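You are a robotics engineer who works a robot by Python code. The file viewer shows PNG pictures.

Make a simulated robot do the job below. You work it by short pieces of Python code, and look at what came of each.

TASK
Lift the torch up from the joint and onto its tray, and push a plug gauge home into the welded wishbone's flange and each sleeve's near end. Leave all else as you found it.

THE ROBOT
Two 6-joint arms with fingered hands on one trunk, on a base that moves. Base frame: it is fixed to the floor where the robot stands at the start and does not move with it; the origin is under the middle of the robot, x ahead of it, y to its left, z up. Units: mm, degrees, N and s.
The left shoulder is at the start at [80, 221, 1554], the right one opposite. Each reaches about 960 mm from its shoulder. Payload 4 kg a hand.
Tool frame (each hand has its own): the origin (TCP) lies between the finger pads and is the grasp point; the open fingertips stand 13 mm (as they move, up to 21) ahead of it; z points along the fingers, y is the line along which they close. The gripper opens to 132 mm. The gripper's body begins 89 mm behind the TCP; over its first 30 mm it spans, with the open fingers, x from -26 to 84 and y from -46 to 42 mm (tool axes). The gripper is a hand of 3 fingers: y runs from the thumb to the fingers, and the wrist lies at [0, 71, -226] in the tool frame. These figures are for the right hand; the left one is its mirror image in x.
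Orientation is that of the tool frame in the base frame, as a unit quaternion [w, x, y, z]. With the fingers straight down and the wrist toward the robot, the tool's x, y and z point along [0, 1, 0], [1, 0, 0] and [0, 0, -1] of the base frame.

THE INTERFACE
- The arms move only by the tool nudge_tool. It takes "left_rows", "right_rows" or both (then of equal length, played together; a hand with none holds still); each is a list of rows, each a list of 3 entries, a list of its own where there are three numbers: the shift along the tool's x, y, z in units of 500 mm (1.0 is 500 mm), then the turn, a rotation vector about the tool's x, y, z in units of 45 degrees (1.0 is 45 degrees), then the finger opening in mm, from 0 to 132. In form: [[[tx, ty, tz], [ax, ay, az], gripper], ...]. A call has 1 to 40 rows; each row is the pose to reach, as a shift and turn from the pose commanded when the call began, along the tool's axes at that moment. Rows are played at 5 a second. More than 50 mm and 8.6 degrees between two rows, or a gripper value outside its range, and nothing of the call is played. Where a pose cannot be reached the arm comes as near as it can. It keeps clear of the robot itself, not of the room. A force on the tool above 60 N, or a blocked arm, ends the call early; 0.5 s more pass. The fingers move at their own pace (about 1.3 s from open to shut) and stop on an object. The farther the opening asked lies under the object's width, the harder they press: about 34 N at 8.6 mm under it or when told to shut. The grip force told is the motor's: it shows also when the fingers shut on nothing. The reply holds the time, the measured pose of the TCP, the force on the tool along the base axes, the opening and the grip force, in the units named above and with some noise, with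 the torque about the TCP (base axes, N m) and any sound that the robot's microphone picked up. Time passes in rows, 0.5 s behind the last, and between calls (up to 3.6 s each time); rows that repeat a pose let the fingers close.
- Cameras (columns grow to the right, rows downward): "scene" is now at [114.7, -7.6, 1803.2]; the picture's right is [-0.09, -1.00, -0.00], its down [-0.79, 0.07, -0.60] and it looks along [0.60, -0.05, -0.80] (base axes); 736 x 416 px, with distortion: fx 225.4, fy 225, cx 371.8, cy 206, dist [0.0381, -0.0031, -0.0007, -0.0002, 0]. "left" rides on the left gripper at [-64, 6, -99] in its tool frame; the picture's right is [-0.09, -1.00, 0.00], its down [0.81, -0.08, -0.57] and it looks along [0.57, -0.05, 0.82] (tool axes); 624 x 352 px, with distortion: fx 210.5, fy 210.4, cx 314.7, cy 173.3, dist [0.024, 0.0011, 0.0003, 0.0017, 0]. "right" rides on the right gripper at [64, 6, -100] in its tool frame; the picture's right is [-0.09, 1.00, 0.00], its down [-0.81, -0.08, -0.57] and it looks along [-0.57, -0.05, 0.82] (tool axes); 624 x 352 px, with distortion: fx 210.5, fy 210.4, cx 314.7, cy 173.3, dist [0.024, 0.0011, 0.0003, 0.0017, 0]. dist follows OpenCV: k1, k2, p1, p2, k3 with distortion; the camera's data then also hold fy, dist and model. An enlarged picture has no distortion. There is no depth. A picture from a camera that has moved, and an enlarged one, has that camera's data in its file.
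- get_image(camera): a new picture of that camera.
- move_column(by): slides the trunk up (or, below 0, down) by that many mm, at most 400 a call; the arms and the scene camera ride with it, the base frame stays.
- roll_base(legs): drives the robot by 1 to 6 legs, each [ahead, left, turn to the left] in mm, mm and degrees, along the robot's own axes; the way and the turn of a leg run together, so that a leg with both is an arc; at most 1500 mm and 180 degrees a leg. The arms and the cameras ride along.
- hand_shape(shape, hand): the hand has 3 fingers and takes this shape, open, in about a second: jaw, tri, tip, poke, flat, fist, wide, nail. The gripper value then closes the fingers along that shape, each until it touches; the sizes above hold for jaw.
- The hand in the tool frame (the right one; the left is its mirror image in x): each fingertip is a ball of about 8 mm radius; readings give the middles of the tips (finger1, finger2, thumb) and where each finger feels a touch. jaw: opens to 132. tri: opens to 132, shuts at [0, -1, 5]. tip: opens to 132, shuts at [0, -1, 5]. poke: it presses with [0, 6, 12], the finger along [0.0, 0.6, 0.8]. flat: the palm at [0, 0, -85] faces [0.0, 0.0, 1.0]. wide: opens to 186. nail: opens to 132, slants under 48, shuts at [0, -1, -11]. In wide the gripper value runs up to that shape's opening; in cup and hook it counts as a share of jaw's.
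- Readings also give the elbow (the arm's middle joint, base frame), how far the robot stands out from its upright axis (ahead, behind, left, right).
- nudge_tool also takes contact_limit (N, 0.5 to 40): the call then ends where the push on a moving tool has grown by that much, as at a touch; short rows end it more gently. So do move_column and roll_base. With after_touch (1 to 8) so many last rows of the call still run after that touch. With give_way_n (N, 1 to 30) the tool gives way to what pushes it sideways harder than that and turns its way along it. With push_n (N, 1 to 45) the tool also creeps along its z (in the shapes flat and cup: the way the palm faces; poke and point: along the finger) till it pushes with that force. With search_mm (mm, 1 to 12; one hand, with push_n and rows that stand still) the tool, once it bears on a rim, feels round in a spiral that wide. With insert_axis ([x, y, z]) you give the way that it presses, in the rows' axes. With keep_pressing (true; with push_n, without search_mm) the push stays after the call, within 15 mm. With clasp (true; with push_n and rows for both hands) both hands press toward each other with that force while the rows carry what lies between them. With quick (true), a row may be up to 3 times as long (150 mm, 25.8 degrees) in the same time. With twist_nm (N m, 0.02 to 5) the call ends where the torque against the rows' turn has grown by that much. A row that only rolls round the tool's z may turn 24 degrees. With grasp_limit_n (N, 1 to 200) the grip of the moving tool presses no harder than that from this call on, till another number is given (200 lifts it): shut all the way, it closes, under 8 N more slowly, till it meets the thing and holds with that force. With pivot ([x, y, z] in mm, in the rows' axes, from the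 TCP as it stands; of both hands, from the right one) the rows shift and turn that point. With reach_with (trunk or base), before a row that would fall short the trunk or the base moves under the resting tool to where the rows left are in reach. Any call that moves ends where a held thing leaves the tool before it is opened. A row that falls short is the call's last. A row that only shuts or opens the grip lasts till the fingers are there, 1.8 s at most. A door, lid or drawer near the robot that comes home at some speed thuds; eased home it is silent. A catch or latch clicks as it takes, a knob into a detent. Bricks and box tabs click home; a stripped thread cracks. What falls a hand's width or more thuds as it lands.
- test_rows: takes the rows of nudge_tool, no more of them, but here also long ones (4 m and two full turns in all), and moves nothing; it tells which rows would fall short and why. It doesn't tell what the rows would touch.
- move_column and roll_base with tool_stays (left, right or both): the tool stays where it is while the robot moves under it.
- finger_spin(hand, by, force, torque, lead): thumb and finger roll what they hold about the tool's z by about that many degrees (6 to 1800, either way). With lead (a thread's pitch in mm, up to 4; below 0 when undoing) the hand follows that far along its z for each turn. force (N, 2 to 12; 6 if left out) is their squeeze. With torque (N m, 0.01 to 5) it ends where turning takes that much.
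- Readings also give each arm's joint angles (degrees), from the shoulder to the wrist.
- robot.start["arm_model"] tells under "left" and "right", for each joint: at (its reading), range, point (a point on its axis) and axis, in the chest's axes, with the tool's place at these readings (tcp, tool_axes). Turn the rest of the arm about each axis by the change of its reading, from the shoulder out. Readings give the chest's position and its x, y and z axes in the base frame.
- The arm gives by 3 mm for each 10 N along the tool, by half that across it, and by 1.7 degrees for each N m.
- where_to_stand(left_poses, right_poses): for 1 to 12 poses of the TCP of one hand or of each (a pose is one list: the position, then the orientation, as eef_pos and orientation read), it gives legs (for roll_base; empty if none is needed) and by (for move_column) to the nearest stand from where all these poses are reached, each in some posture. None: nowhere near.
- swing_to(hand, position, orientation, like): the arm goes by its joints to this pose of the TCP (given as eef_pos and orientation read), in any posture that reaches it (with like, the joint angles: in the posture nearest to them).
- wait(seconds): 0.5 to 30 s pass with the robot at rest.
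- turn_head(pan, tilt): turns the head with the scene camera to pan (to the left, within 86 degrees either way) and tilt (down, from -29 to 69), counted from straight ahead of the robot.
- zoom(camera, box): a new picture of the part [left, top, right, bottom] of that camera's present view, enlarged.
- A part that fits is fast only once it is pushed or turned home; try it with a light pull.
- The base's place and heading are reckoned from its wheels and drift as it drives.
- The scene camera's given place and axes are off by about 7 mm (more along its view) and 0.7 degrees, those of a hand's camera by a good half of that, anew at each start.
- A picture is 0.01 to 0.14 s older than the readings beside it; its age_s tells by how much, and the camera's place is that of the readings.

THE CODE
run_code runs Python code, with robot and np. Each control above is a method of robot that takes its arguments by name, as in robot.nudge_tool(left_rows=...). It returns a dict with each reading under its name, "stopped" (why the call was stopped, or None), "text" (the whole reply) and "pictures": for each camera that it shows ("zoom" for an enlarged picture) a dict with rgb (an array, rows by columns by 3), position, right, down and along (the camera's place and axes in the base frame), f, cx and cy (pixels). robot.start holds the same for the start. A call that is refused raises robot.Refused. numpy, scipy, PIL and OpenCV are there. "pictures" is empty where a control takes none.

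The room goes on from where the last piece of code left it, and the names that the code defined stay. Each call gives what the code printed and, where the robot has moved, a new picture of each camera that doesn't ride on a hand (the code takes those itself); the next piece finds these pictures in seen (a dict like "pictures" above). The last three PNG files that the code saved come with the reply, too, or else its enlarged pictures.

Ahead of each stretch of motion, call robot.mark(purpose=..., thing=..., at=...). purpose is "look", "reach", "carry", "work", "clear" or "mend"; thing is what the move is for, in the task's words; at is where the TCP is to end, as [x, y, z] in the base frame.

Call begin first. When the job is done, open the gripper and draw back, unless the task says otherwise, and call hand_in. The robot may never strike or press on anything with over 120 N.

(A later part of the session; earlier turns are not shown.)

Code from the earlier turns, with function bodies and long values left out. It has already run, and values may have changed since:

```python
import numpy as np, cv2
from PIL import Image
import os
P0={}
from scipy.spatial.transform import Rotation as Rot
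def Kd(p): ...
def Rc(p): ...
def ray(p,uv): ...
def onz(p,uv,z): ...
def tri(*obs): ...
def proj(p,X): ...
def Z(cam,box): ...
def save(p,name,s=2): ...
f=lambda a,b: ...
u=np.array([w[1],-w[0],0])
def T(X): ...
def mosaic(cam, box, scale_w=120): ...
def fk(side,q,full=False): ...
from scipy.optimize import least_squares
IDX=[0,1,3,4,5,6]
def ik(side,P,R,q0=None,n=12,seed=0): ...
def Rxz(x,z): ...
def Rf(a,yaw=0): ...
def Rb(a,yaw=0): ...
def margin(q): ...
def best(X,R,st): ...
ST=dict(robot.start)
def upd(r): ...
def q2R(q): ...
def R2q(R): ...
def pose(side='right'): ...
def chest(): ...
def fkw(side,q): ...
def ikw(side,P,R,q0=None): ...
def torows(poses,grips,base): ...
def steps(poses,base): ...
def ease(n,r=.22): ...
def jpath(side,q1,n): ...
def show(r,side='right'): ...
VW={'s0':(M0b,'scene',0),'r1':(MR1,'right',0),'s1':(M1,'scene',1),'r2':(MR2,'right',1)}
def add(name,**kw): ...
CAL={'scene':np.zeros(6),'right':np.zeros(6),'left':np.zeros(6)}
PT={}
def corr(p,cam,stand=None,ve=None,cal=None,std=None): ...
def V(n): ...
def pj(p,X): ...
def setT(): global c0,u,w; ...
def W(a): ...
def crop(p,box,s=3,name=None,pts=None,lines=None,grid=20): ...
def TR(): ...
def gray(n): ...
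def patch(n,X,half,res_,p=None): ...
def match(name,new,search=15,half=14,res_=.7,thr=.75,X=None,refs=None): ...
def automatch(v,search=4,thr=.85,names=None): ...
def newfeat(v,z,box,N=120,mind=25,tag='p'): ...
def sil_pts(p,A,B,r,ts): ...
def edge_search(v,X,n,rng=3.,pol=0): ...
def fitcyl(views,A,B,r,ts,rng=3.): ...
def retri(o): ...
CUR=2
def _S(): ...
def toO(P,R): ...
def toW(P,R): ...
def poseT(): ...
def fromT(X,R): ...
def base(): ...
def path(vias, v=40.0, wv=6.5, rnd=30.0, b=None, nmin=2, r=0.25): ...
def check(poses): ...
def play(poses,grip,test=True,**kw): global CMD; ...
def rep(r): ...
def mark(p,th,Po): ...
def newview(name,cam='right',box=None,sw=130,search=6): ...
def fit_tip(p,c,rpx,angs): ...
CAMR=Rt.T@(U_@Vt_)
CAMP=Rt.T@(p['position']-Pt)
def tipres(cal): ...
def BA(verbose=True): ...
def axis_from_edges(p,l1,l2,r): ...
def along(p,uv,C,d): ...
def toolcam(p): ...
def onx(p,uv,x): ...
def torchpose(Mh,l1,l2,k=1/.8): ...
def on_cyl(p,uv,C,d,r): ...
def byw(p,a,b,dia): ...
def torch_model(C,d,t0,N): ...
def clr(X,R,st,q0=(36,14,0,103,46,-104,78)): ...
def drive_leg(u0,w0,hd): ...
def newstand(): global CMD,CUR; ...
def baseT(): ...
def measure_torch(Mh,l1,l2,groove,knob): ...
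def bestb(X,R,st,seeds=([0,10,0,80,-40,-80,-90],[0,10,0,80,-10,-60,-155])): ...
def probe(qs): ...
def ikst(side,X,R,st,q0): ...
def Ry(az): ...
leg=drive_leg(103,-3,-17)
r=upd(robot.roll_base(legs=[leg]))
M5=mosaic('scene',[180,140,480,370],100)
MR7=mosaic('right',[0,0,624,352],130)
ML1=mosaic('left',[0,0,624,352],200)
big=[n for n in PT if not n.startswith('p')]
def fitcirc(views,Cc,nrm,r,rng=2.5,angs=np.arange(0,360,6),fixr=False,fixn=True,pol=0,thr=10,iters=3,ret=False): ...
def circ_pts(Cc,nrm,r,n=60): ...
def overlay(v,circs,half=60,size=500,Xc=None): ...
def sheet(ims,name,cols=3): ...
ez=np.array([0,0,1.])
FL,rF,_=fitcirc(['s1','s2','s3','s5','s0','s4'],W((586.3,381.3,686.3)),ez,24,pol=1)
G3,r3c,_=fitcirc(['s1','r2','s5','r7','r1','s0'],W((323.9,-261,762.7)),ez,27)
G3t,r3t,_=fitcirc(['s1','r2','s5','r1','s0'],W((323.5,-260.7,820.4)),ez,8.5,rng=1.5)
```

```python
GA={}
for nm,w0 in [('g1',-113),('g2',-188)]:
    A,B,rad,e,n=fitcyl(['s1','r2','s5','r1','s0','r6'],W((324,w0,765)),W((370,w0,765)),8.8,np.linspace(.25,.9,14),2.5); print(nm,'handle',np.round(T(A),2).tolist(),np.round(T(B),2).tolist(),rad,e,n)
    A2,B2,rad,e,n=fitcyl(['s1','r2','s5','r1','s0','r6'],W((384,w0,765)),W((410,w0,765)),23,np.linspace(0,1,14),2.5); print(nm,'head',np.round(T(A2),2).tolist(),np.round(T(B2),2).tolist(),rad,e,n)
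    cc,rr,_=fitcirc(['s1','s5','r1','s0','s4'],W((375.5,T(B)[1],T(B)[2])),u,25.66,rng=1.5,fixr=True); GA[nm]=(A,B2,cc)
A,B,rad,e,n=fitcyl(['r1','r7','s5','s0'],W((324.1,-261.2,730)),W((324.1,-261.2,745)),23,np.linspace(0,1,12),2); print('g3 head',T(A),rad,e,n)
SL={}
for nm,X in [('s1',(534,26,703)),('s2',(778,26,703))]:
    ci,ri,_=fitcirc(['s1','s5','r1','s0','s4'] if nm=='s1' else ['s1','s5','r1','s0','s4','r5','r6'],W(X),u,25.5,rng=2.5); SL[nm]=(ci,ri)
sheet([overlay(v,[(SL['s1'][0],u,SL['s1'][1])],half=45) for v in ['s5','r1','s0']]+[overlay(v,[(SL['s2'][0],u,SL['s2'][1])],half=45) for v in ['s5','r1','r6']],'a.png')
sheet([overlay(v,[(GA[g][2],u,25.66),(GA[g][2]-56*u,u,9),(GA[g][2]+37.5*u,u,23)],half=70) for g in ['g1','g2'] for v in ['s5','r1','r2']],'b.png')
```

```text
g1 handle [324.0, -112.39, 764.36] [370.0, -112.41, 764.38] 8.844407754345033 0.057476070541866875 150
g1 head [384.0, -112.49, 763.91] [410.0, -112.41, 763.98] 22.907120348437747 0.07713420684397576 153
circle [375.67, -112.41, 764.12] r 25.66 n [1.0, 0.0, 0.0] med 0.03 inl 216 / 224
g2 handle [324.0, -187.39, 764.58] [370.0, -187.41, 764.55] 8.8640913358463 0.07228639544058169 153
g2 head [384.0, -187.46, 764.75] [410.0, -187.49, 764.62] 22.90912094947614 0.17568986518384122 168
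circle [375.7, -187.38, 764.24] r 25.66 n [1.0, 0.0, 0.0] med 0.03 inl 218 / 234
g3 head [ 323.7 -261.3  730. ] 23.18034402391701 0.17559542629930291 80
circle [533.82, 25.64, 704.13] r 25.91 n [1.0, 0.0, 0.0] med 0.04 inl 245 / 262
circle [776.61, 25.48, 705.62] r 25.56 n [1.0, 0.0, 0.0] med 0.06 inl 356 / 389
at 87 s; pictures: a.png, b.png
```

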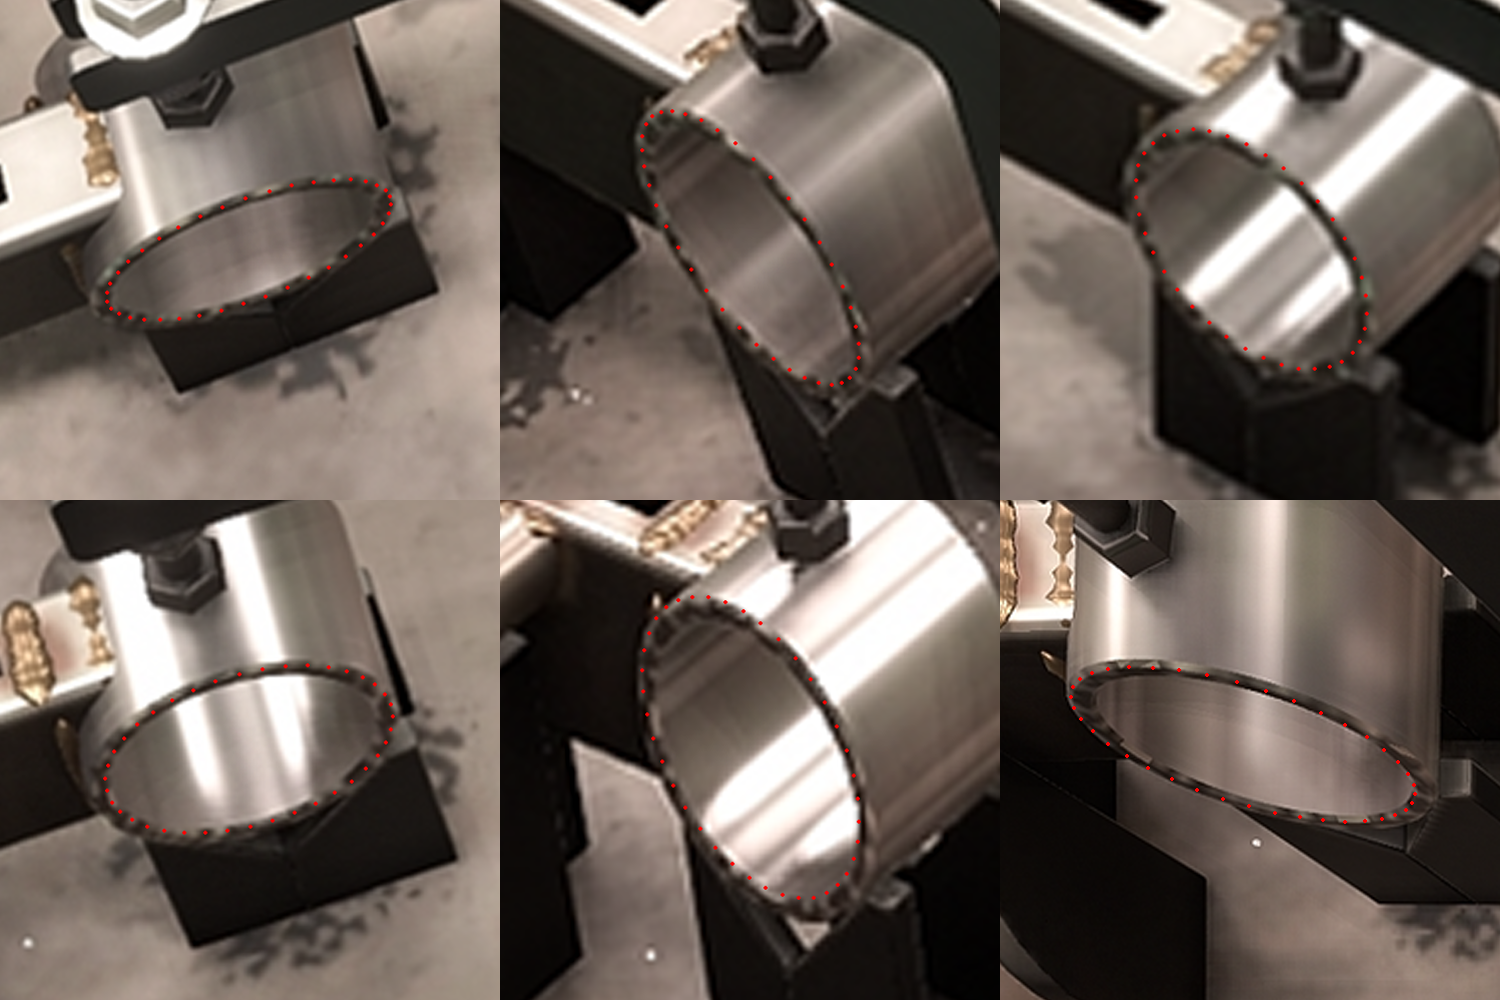

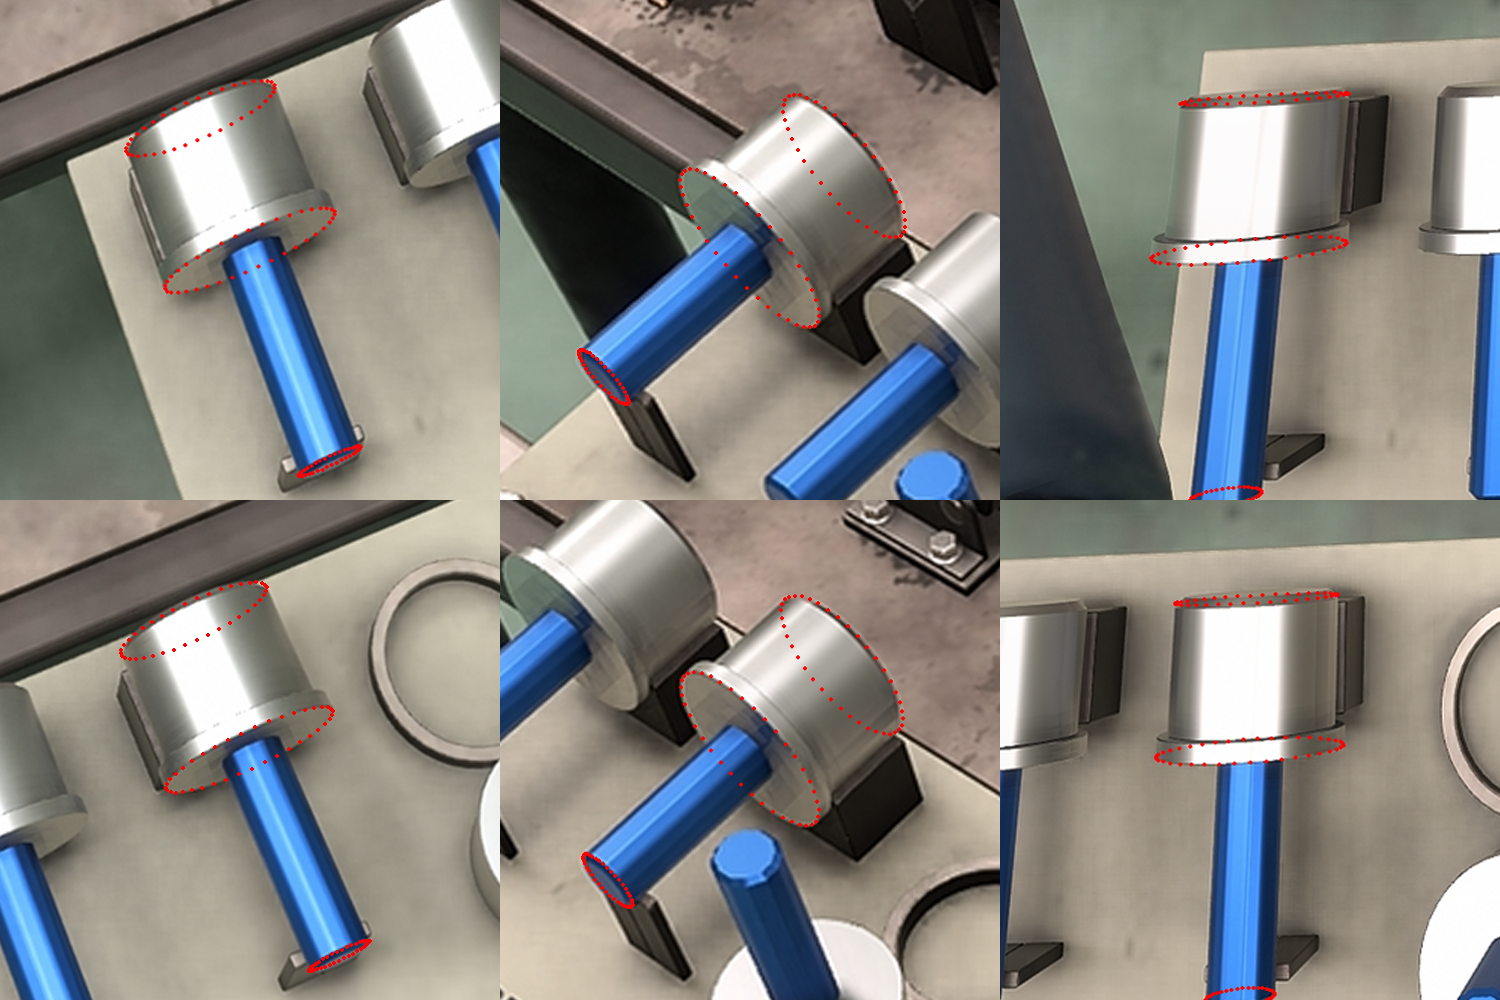

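```python
CM={'left':None,'right':None}
def poseT(side='right'): P,R=toW(*pose(side)); return T(P),TR().T@R
def base(side='right'): return CM[side] if CM[side] is not None else pose(side)
def check(poses,side='right'):
    q=np.array(ST[side+'_joint angles']); worst=(1e9,None); em=0
    for P,R in poses:
        q,e=ikw(side,P,R,q0=q); em=max(em,e)
        if margin(q)<worst[0]: worst=(margin(q),q[IDX])
    print('rows',len(poses),'steps',np.round(steps(poses,base(side)),1),'ik err %.1f'%em,'min margin %.0f'%worst[0],worst[1],'last',q[IDX]); return em
def rep(r,side='right'):
    X,R=poseT(side); Rz,_=_S(); f_=TR().T@Rz@np.array(r[side+'_force']); m_=TR().T@Rz@np.array(r[side+'_ft_torque'])
    print(side,'t',r['t'],'stop',r['stopped'],'| T',X,'F',f_,'M',np.round(m_,2).tolist(),'w',r[side+'_width'],'gf',r[side+'_grip_force'],'q',np.array(r[side+'_joint angles'])[IDX])
    if CM[side] is not None:
        P,R=pose(side); print('    off cmd',TR().T@(P-CM[side][0]),np.round(np.degrees(TR().T@Rot.from_matrix(R@CM[side][1].T).as_rotvec()),2).tolist())
    ex={k:r[k] for k in r if k not in robot.start and 'allow' not in k}
    if ex: print('   ',ex)
def play2(L=None,R=None,test=True,**kw):
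    rows={}
    for side,a in (('left',L),('right',R)):
        if a is not None: rows[side+'_rows']=torows(a[0],a[1],base(side))
    if test:
        t=robot.test_rows(**rows)['text']
        if 'every row is in reach' not in t: print(t); raise RuntimeError('not in reach')
    r=upd(robot.nudge_tool(**rows,**kw))
    for side,a in (('left',L),('right',R)):
        if a is not None:
            CM[side]=a[0][-1] if r['stopped'] is None and not any(k_ in kw for k_ in('push_n','give_way_n','search_mm')) else None
            rep(r,side)
    return r
def jpath2(side,qs,v=42,wv=7.6,r=.2):
    from scipy.interpolate import CubicSpline,PchipInterpolator
    q0=np.array(ST[side+'_joint angles']); Q=np.array([q0]+list(qs),float); Pm,Rm=base(side); Pf,Rf_,_=fkw(side,q0)
    s_=np.r_[0,np.cumsum(np.linalg.norm(np.diff(Q,axis=0),axis=1))]; f_=PchipInterpolator(s_/s_[-1],Q)
    tt=np.linspace(0,1,200); fine=[fkw(side,f_(t))[:2] for t in tt]
    dl=[max(np.linalg.norm(b[0]-a[0])/v,np.degrees(Rot.from_matrix(a[1].T@b[1]).magnitude())/wv) for a,b in zip(fine,fine[1:])]; L_=np.r_[0,np.cumsum(dl)]
    for n in range(2,80):
        e=ease(n,r)
        if np.diff(np.r_[0,e]).max()*L_[-1]<=1: break
    out=[]
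    for a in e:
        P,R,_=fkw(side,f_(np.interp(a*L_[-1],L_,tt))); out.append((P+(Pm-Pf)*(1-a),R@Rot.from_rotvec(Rot.from_matrix(Rf_.T@Rm).as_rotvec()*(1-a)).as_matrix()))
    return out
Rg3=Ry(58); g3T=T(G3); Xg3=np.array([g3T[0],g3T[1],807.5])-Rg3[:,1]*2.4
preL=fromT(Xg3+[0,0,52],Rg3); grL=fromT(Xg3,Rg3)
qpre,e=ikw('left',*preL,q0=[-56,6,0,100,30,-80,135]); print(qpre,e)
qmid=np.array([0,-12,0,122,14,-72,70.])
ps=jpath2('left',[qmid,qpre]); ps[-1]=preL; check(ps,'left')
for P,R in ps[::2]: Pw_,Rw_=toW(P,R); print(T(Pw_),TR().T@Rw_[:,2])
print(robot.test_rows(left_rows=torows(ps,56,base('left')))['text'])
```

```text
[-56.7   7.    0.  105.   29.3 -84.1 135.3] 4.4558957145887113e-13
rows 28 steps [41.2  6. ] ik err 0.0 min margin 18 [ 52.9 -14.6 129.4  -0.4 -72.    2.7] last [-56.7   7.  105.   29.3 -84.1 135.3]
[624.3 485.4 998.2] [ 0.8  0.6 -0.1]
[646.8 453.7 994. ] [ 0.8  0.6 -0.1]
[678.5 394.2 982.5] [ 0.8  0.6 -0.2]
[702.9 318.4 963.7] [ 0.8  0.5 -0.3]
[712.2 240.  941.6] [ 0.8  0.4 -0.4]
[706.3 161.6 918.3] [ 0.8  0.3 -0.5]
[685.9  85.5 895.4] [ 0.8  0.2 -0.6]
[654.1  12.3 875.6] [ 0.7  0.1 -0.7]
[612.4 -56.9 860.6] [ 0.6  0.  -0.8]
[ 560.6 -120.1  851.1] [ 0.5 -0.  -0.9]
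[ 499.6 -175.2  847.2] [ 0.3 -0.1 -0.9]
[ 430.6 -220.1  848.8] [ 0.2 -0.1 -1. ]
[ 368.2 -248.6  854. ] [ 0.1 -0.  -1. ]
[ 331.1 -260.9  858.4] [ 0. -0. -1.]
every row is in reach
left fingertips at the last pose, as now bent (base frame): [[907.0, -167.0, 856.0], [900.0, -144.0, 856.0], [760.0, -197.0, 857.0]]
at 87 s; pictures: scene
```

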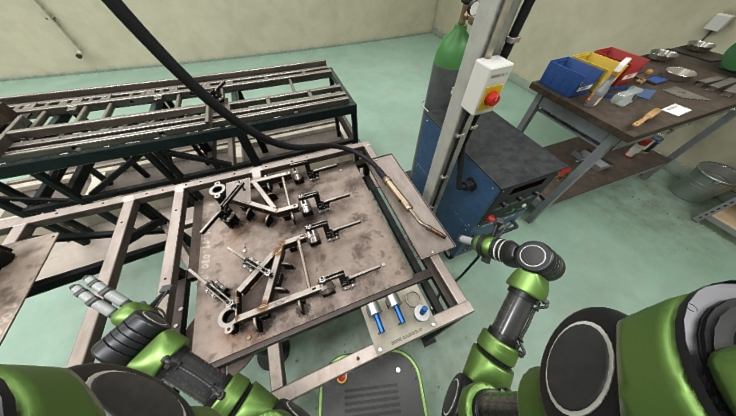

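```python
qmid=np.array([0,-13,0,127,14,-73,70.])
ps=jpath2('left',[qmid,qpre],v=46); ps[-1]=preL; check(ps,'left'); print(min(T(toW(*p_)[0])[2] for p_ in ps))
mark('reach','plug gauge',grL[0])
g=np.interp(np.arange(len(ps)),[0,10],[128,50])
r=play2(L=(ps,g))
ML=mosaic('left',[0,0,624,352],160); save(ML,'a.png',.65)
Ms=mosaic('scene',[380,270,470,350],70); save(Ms,'b.png',1)
```

```text
rows 25 steps [45.7  6.8] ik err 0.0 min margin 18 [ 52.7 -14.6 129.5  -0.3 -72.    3. ] last [-56.7   7.  105.   29.3 -84.1 135.3]
858.0327668895789
left t 92.1 stop None | T [ 322.4 -261.8  860.3] F [-0.5  0.5  0.1] M [-0.01, -0.01, -0.04] w 50.2 gf 0.1 q [-57.    6.4 106.5  29.  -84.8 135.9]
    off cmd [-0.4  1.4  0.8] [0.23, 0.02, -0.15]
at 92 s; pictures: scene, a.png, b.png
```

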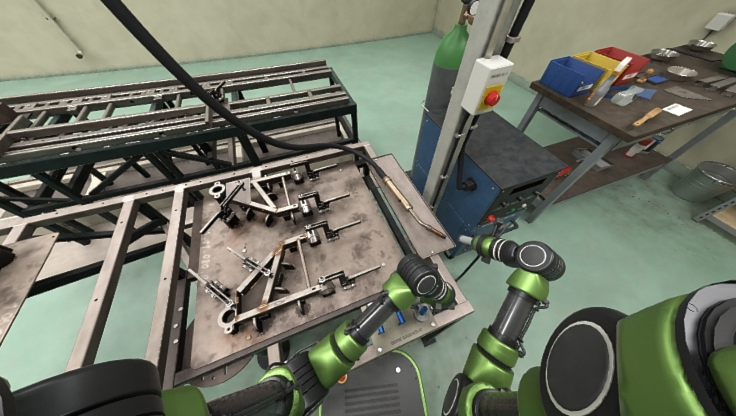

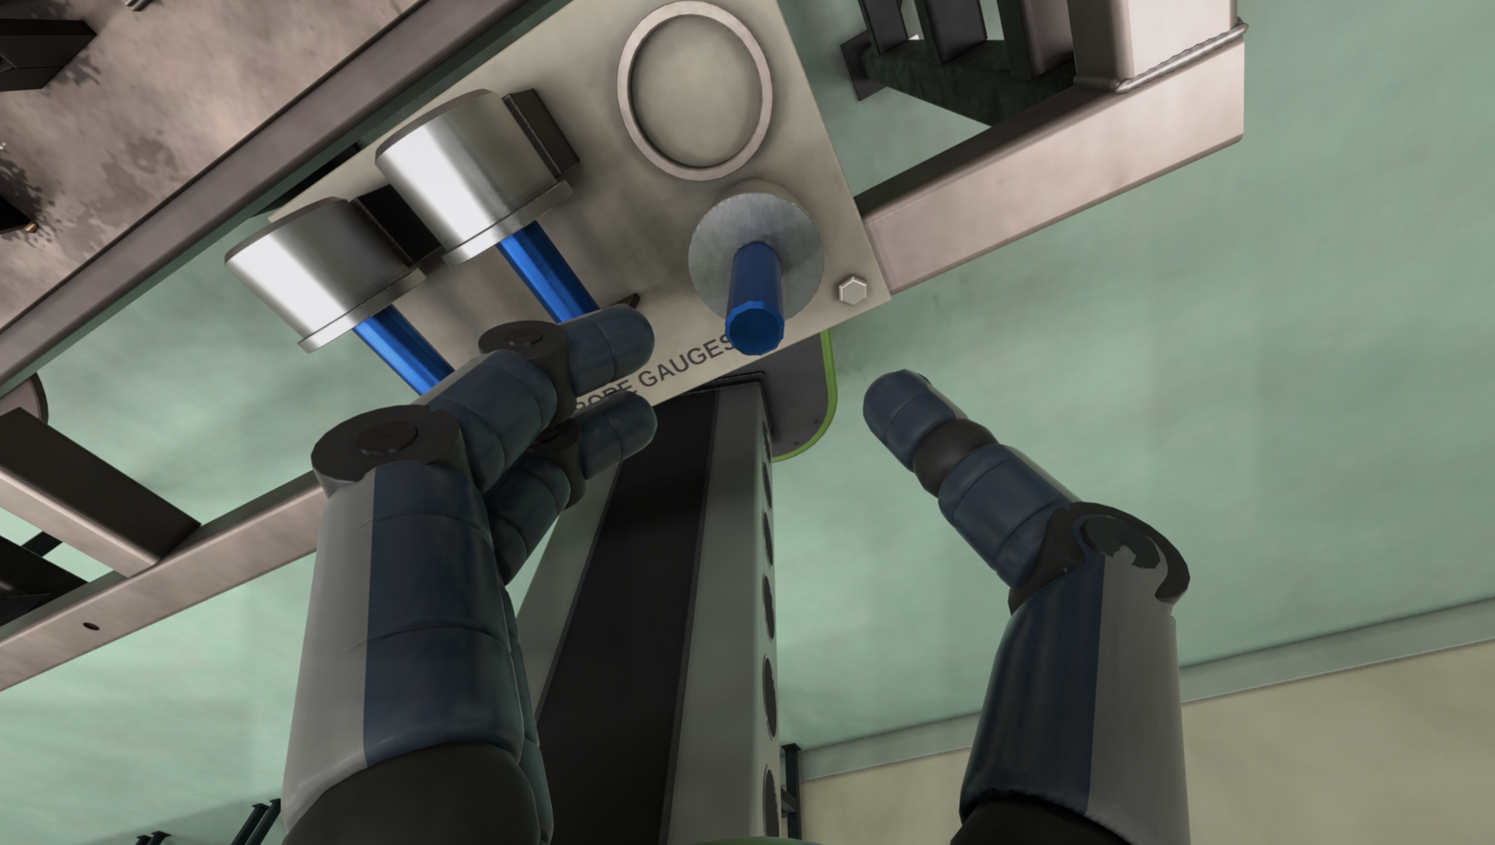

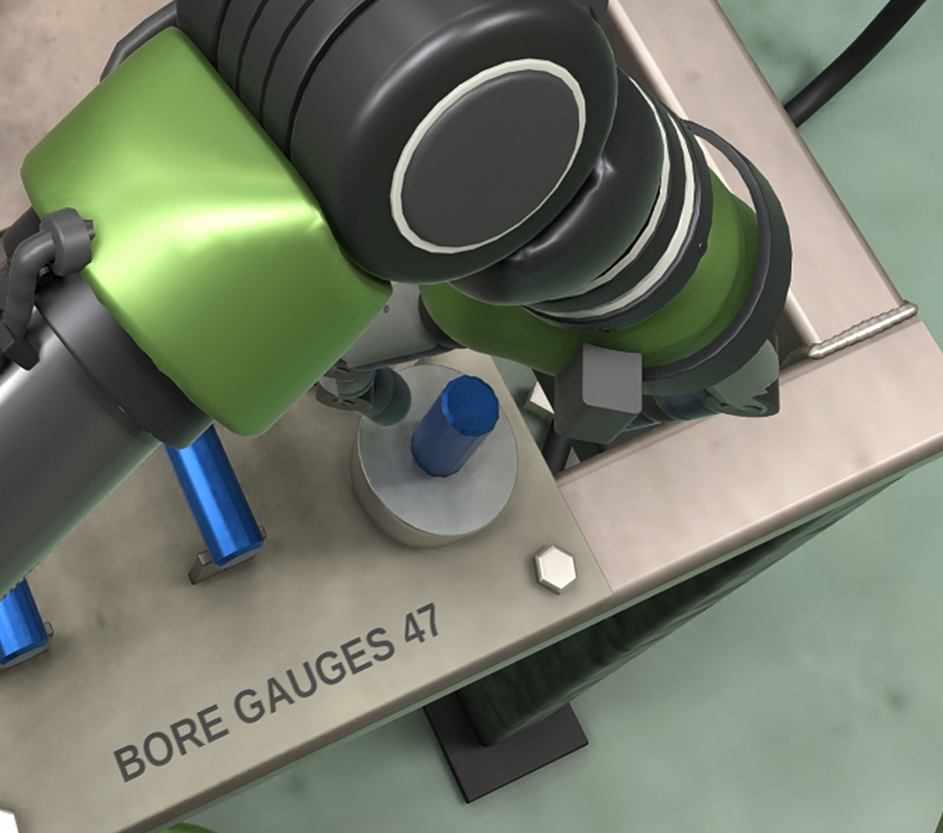

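```python
kk=1/.65; print(ST['left_fingertips'])
Pt,Rt=pose('left'); U_,_,Vt_=np.linalg.svd(Rc(ML)); CAMRL=Rt.T@(U_@Vt_); CAMPL=Rt.T@(ML['position']-Pt); print(CAMPL)
TIPL=[]; allp=[]
for c,rp,angs,tp_ in [((897,402),33,np.arange(160,280,4),[0,-34.6,3.9]),((621,340),33,np.arange(-85,35,4),[-12,33.4,5.1]),((627,421),30,np.arange(-80,40,4),[12,33.4,5.1])]:
    x,e,pts=fit_tip(ML,np.array(c)*kk,rp*kk,angs); TIPL.append((np.array(tp_,float),x[:2])); allp+=list(pts); print(e)
VW['l1']=(ML,'left',CUR)
known=[(PT['rackR'],(852*kk,289*kk)),(PT['hole1'],(91*kk,626*kk)),(G3t,(754.5*kk,327*kk))]
def tipresL(cal):
    e=cal['left']; o=CAMPL+CAMRL@e[3:]; R=CAMRL@Rot.from_rotvec(np.radians(e[:3])).as_matrix(); out=[]
    for tp_,d in TIPL:
        Xc=(tp_-o)@R; out+=list((Xc[:2]-d*Xc[2])/.7)
    return np.array(out)
def f_(x):
    cal={'left':x}; p=corr(ML,'left',CUR,cal=cal); out=[]
    for X,uv in known: out+=list((pj(p,X)[0]-uv)/p['f']*np.linalg.norm(X-p['position'])/.6)
    return np.r_[out,tipresL(cal),x/np.array([.3,.3,.3,2.5,2.5,4])]
s_=least_squares(f_,np.zeros(6)); print(np.round(s_.x,2).tolist(),np.round(s_.fun,2).tolist()); CAL['left']=s_.x
sheet([overlay('l1',[(G3,ez,r3c),(G3t,ez,r3t)],half=40),overlay('l1',[(GA['g2'][2],u,25.66),(GA['g2'][2]+37.5*u,u,23)],half=70),crop(ML,(850,420,1550,1120),500/700,pts=allp,grid=0).resize((500,500))],'a.png')
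```

```text
[[-11.8, 33.8, 5.6], [11.4, 32.7, 5.1], [0.2, -34.4, 4.4]]
[ -65.2    4.6 -101.6]
0.2175704825480831
0.19505849262677055
0.43275146644103957
[6.04, 12.34, 3.28, -19.78, -5.63, 80.28] [-13.22, 3.74, 7.24, -6.85, 0.81, -5.18, 38.96, 6.87, -19.49, -7.39, -21.09, 15.2, 20.14, 41.13, 10.92, -7.91, -2.25, 20.07]
at 92 s; pictures: a.png
```

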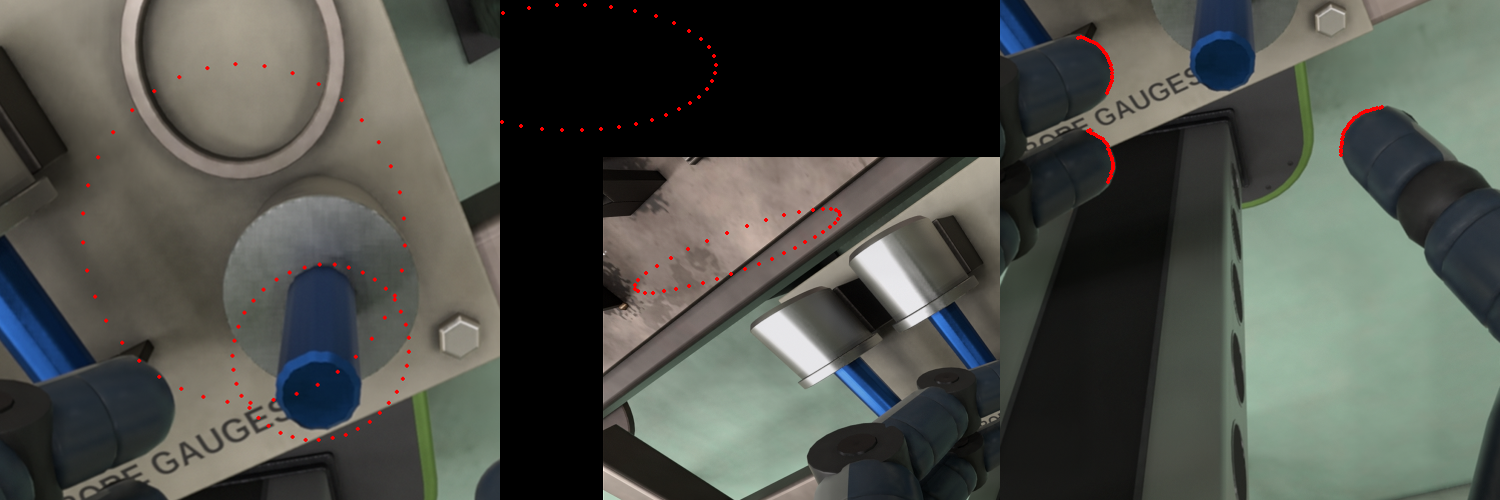

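```python
def orth(R): U_,_,Vt_=np.linalg.svd(R); return U_@Vt_
MOUNT={}
for side in ('left','right'):
    p=P0[side]; Pt=np.array(robot.start[side+'_eef_pos']); Rt=q2R(robot.start[side+'_orientation']); MOUNT[side]=(Rt.T@(p['position']-Pt),Rt.T@orth(Rc(p))); print(side,MOUNT[side][0],np.round(MOUNT[side][1],3).tolist())
print(CAMP,np.round(CAMR,3).tolist())
print({k_:v for k_,v in robot.get_image(camera='left').items() if k_!='pictures'})
import json
print(json.load(open('now.json')).keys() if os.path.exists('now.json') else None)
```

```text
left [ -63.6    4.8 -100.4] [[-0.093, 0.814, 0.574], [-0.996, -0.077, -0.052], [0.002, -0.576, 0.817]]
right [ 64.3   5.7 -98.2] [[-0.092, -0.814, -0.573], [0.996, -0.075, -0.054], [0.001, -0.576, 0.818]]
[  63.4    6.4 -100.1] [[-0.093, -0.814, -0.573], [0.996, -0.076, -0.054], [0.001, -0.576, 0.818]]
{'stopped': None, 'text': 'taken', 'taken': ''}
dict_keys(['scene'])
at 92 s; pictures: none, as the robot has not moved
```

```python
CAMP=np.array([64,6,-99.6]); CAMPL=np.array([-64,6,-99.4])
Mx=np.diag([-1,1,1.]); Rm_=orth((MOUNT['right'][1]+CAMR+Mx@MOUNT['left'][1]@Mx+Mx@CAMRL@Mx)/4); CAMR=Rm_; CAMRL=Mx@Rm_@Mx
def campose(p,side):
    cp,cr=(CAMP,CAMR) if side=='right' else (CAMPL,CAMRL); R=orth(Rc(p))@cr.T; return p['position']-R@cp,R
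def settled(side):
    P,R=campose(robot.get_image(camera=side)['pictures'][side],side); Pw,Rw=toW(P,R); return T(Pw),TR().T@Rw
print(settled('left')[0],poseT('left')[0],T(toW(*preL)[0]),settled('right')[0],poseT('right')[0])
known[1]=(PT['hole2'],(91*kk,626*kk))
s_=least_squares(f_,np.zeros(6)); print(np.round(s_.x,2).tolist(),np.round(s_.fun,2).tolist()); CAL['left']=s_.x
sheet([overlay('l1',[(G3,ez,r3c),(G3t,ez,r3t)],half=40),overlay('l1',[(GA['g2'][2],u,25.66),(GA['g2'][2]+37.5*u,u,23)],half=70)],'a.png',2)
```

```text
[ 322.7 -263.8  862.5] [ 322.4 -261.8  860.3] [ 322.8 -263.3  859.5] [ 423.9 -488.4  932.3] [ 424.5 -489.4  933.5]
[0.03, -0.07, 0.19, -0.67, -1.87, -6.75] [-0.41, 0.64, 0.01, -0.13, -1.23, -0.25, 1.88, -0.07, -0.73, -0.86, 0.71, 0.48, 0.11, -0.24, 0.64, -0.27, -0.75, -1.69]
at 92 s; pictures: a.png
```

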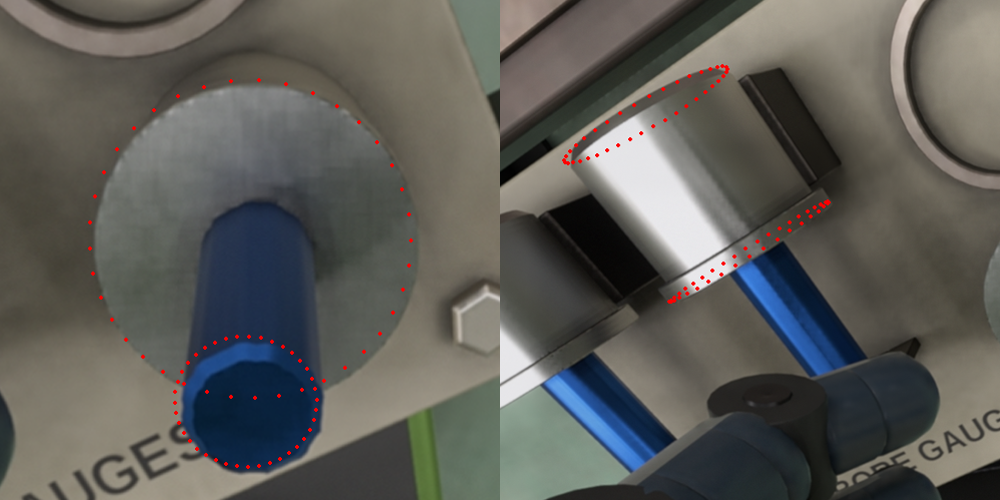

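```python
grL=fromT(Xg3+[0,0,-2],Rg3)
ps=path([grL],v=18,b=base('left'))
mark('reach','plug gauge',grL[0])
r=play2(L=(ps,np.linspace(48,36,len(ps)))); print(settled('left')[0])
r=play2(L=([grL,grL],[0,0]),test=False,grasp_limit_n=26); print(r['left_fingertips'],settled('left')[0])
ML=mosaic('left',[200,60,430,260],120); save(ML,'a.png',.8)
```

```text
left t 93.7 stop None | T [ 322.6 -263.5  806.2] F [ 0.6  0.2 -0.2] M [0.01, -0.01, 0.01] w 36.4 gf 0.1 q [-57.    4.8  99.2  29.7 -77.  131.5]
    off cmd [-0.2 -0.2  0.7] [0.11, 0.01, -0.15]
[ 322.2 -262.9  807.7]
left t 97.0 stop None | T [ 322.7 -263.1  805.7] F [ 0.4 -0.6  0.4] M [0.05, 0.0, -0.02] w 10.0 gf 26.5 q [-57.    4.7  99.2  29.7 -77.  131.5]
    off cmd [-0.2  0.1  0.2] [0.11, 0.01, -0.15]
    {'left_mean force': [-0.28, -0.11, -0.14], 'left_touch': [[-6.8, 7.2, 3.3], [7.6, 9.2, 5.8], [1.5, -5.3, 2.6]], 'right_mean force': [0.11, -0.1, 0.05]}
[[-12.0, 9.6, 3.7], [12.2, 11.8, 4.6], [0.3, -11.6, 4.3]] [ 323.1 -262.3  807.2]
at 97 s; pictures: scene, a.png
```

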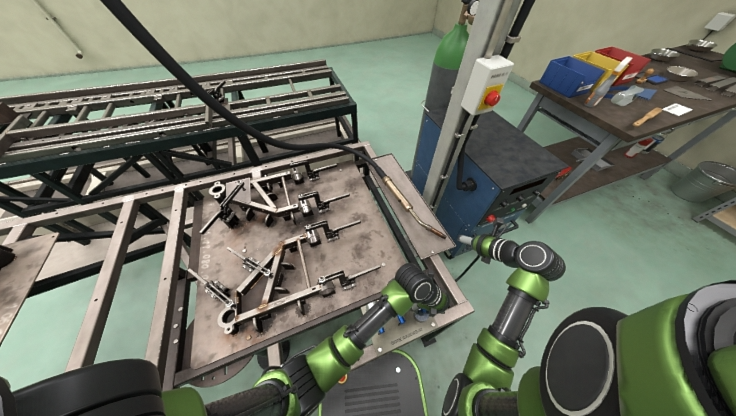

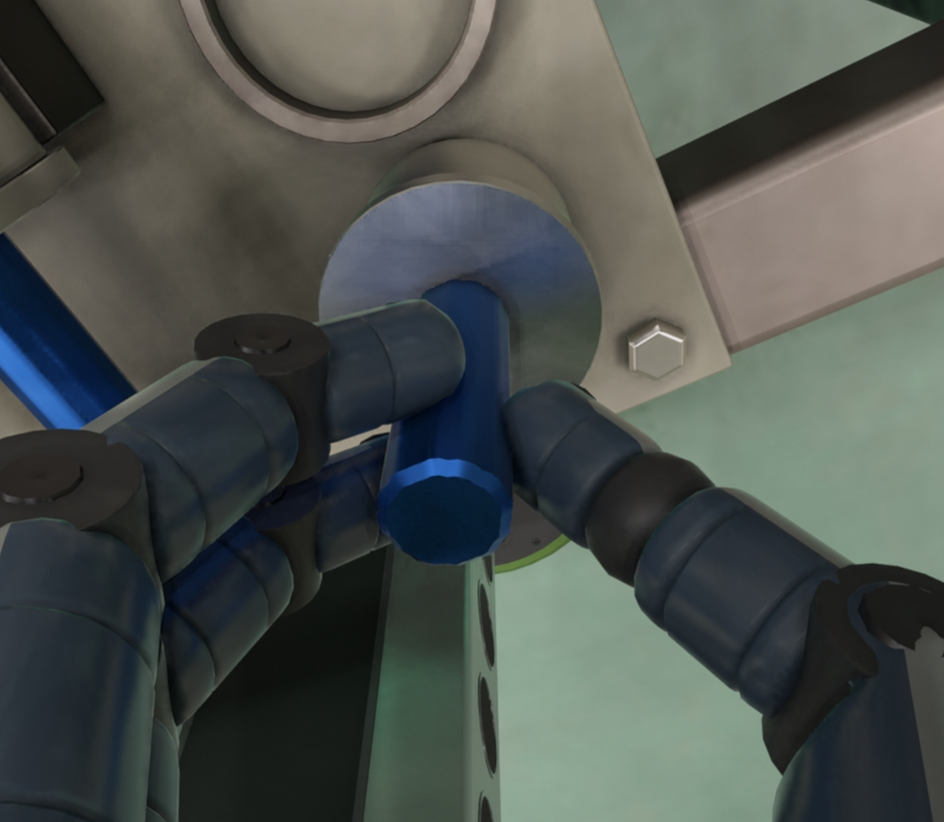

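```python
up=fromT(Xg3+[0,0,80],Rg3); ps=path([up],v=20,b=base('left'))
mark('carry','plug gauge',up[0])
r=play2(L=(ps,0)); print(r['left_fingertips'],settled('left')[0])
ML=mosaic('left',[200,60,430,260],120); save(ML,'a.png',.8); VW['lt']=(ML,'left',CUR)
MR=mosaic('right',[0,150,400,352],130); save(MR,'b.png',.6); VW['rt']=(MR,'right',CUR)
Ms=mosaic('scene',[390,280,470,350],70); save(Ms,'c.png',1); VW['st']=(Ms,'scene',CUR)
```

```text
left t 98.7 stop None | T [ 323.  -264.5  890.1] F [ 1.2 -0.1 -6. ] M [-0.03, 0.03, 0.01] w 8.1 gf 25.9 q [-57.    8.1 109.6  28.9 -88.8 138.2]
    off cmd [ 0.2 -1.3  2.6] [0.11, 0.01, -0.15]
    {'left_touch': [[-6.9, 6.6, 0.9], [7.7, 13.7, 6.4], [0.0, -2.6, 2.0]]}
[[-12.0, 1.3, 1.3], [12.0, 15.7, 6.4], [-0.4, -7.5, 1.4]] [ 321.7 -264.9  891.2]
at 99 s; pictures: scene, a.png, b.png, c.png
```

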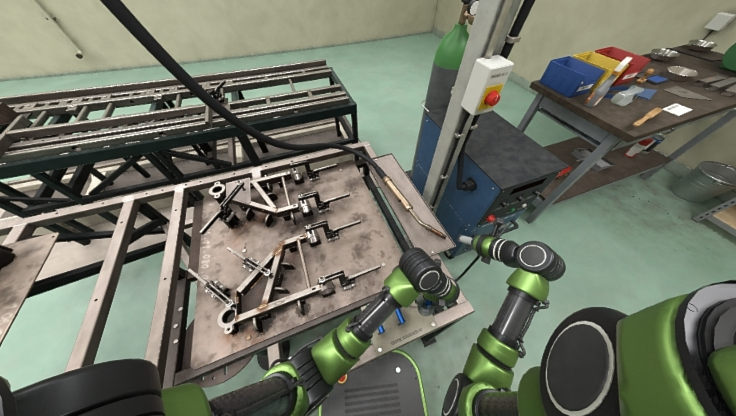

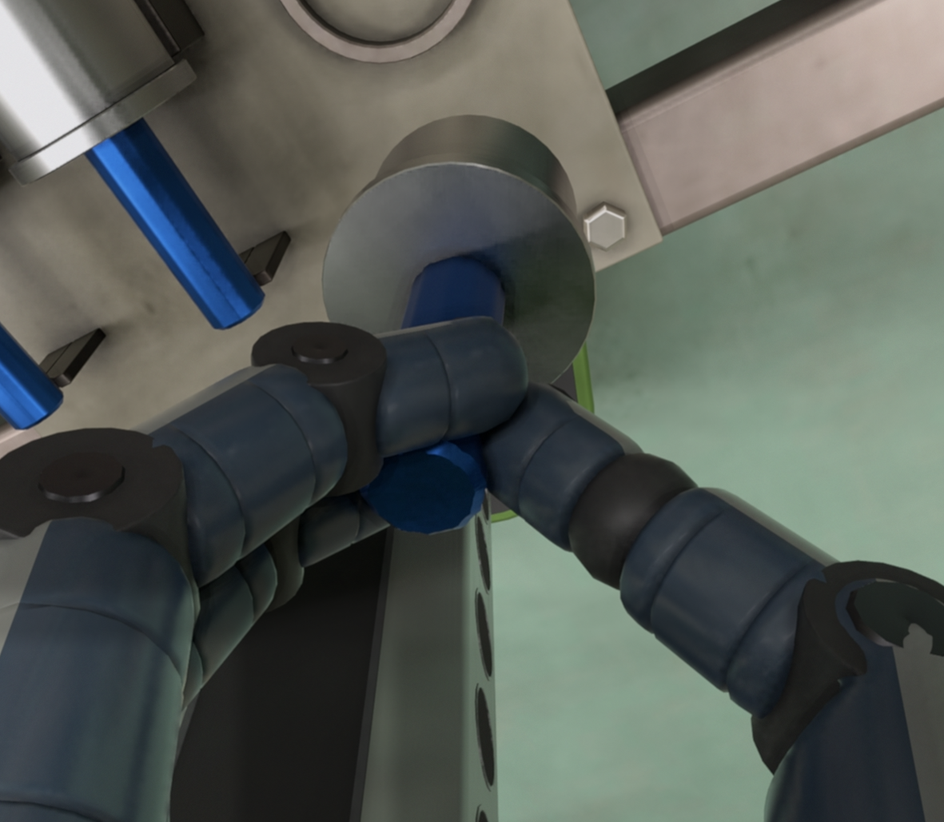

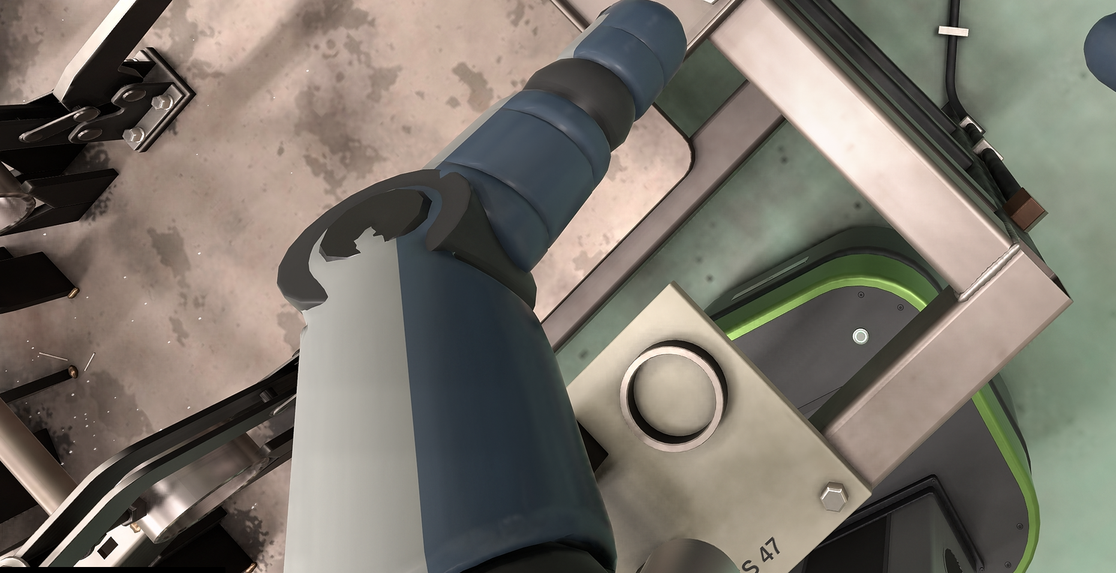

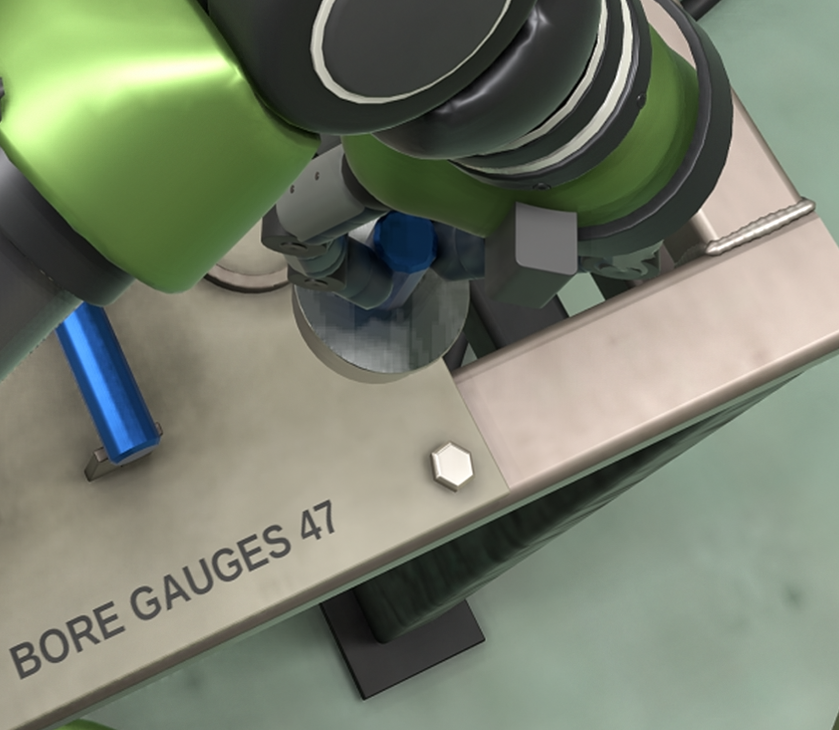

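```python
def handle_pose(views,top_guess,col_guess):
    d=(top_guess-col_guess); d/=np.linalg.norm(d)
    cc,_,_=fitcirc(views,col_guess,d,25.66,rng=2.5,fixr=True,iters=3)
    tt,_,_=fitcirc(views,top_guess,d,7.6,rng=1.2,fixr=True,iters=2)
    d=(tt-cc); print('len',np.linalg.norm(d)); return cc,d/np.linalg.norm(d)
def inhand(side,cc,d,pic=None):
    Pw,Rw=toW(*campose(pic,side)) if pic is not None else toW(*pose(side))
    print('collar in tool',Rw.T@(cc-Pw),'axis in tool',np.round(Rw.T@d,3).tolist(),'tilt T (deg u,w)',np.round(np.degrees(np.arcsin((TR().T@d)[:2])),1).tolist()); return Rw.T@(cc-Pw),Rw.T@d
top,e1_=tri((V('lt'),(425/.8,490/.8)),(V('st'),(405,242))); col,e2_=tri((V('lt'),(459/.8,284/.8)),(V('st'),(382,285))); print(T(top),e1_,T(col),e2_)
cc,dd=handle_pose(['lt','st'],top,col); inhand('left',cc,dd,ML)
sheet([overlay(v,[(cc,dd,25.66),(cc+dd*56,dd,7.6),(cc-dd*37.5,dd,23)],half=45) for v in ['lt','st']],'a.png',2)
```

```text
[ 322.8 -256.8  897.7] [0.2, 0.2] [ 324.1 -262.8  837.1] [0.6, 0.6]
circle [324.36, -262.13, 843.31] r 25.66 n [-0.022, 0.098, 0.995] med 0.13 inl 56 / 79
circle [322.56, -256.22, 898.07] r 7.60 n [-0.022, 0.098, 0.995] med 0.18 inl 64 / 100
len 55.10927836259067
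collar in tool [-0.8  3.7 47.9] axis in tool [0.086, 0.075, -0.993] tilt T (deg u,w) [-1.9, 6.2]
at 99 s; pictures: a.png
```

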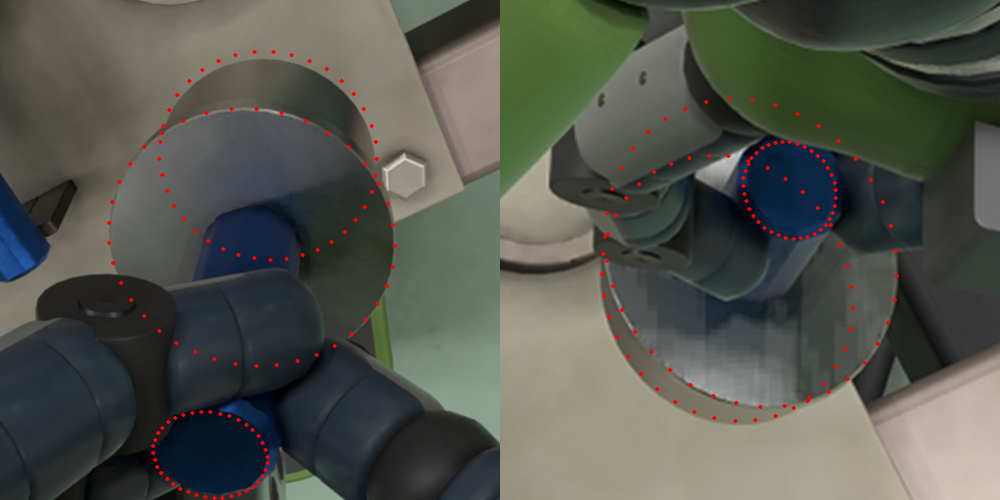

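```python
za=Z('left',[260,110,380,230])
r=upd(robot.wait(seconds=1.0)); rep(r,'left'); print(r['left_fingertips'])
zb=Z('left',[260,110,380,230])
ML=mosaic('left',[200,60,430,260],120); VW['lt']=(ML,'left',CUR)
Ms=mosaic('scene',[390,280,470,350],70); VW['st']=(Ms,'scene',CUR)
cc,dd=handle_pose(['lt','st'],cc+dd*55.5,cc); inhand('left',cc,dd,ML)
save(np.hstack([za['rgb'],zb['rgb']]),'a.png',1.2)
```

```text
left t 99.7 stop None | T [ 323.1 -264.6  890.1] F [-0.5 -0.8 -5.8] M [0.0, 0.01, -0.02] w 8.0 gf 26.1 q [-57.    8.1 109.5  28.9 -88.9 138.2]
    off cmd [ 0.3 -1.4  2.6] [0.11, 0.01, -0.15]
    {'left_mean force': [-0.16, 0.03, -5.66], 'left_touch': [[-6.9, 5.7, 0.5], [8.0, 13.6, 6.7], [0.2, -1.8, 2.0]], 'right_mean force': [-0.3, 0.02, 0.02]}
[[-12.0, 1.3, 1.3], [12.0, 15.7, 6.4], [-0.4, -7.5, 1.4]]
circle [324.13, -262.2, 842.87] r 25.66 n [-0.033, 0.107, 0.994] med 0.14 inl 53 / 77
circle [322.76, -256.36, 898.1] r 7.60 n [-0.033, 0.107, 0.994] med 0.21 inl 61 / 97
len 55.555083002743245
collar in tool [-0.5  3.5 48.3] axis in tool [0.078, 0.078, -0.994] tilt T (deg u,w) [-1.4, 6.0]
at 100 s; pictures: scene, a.png
```

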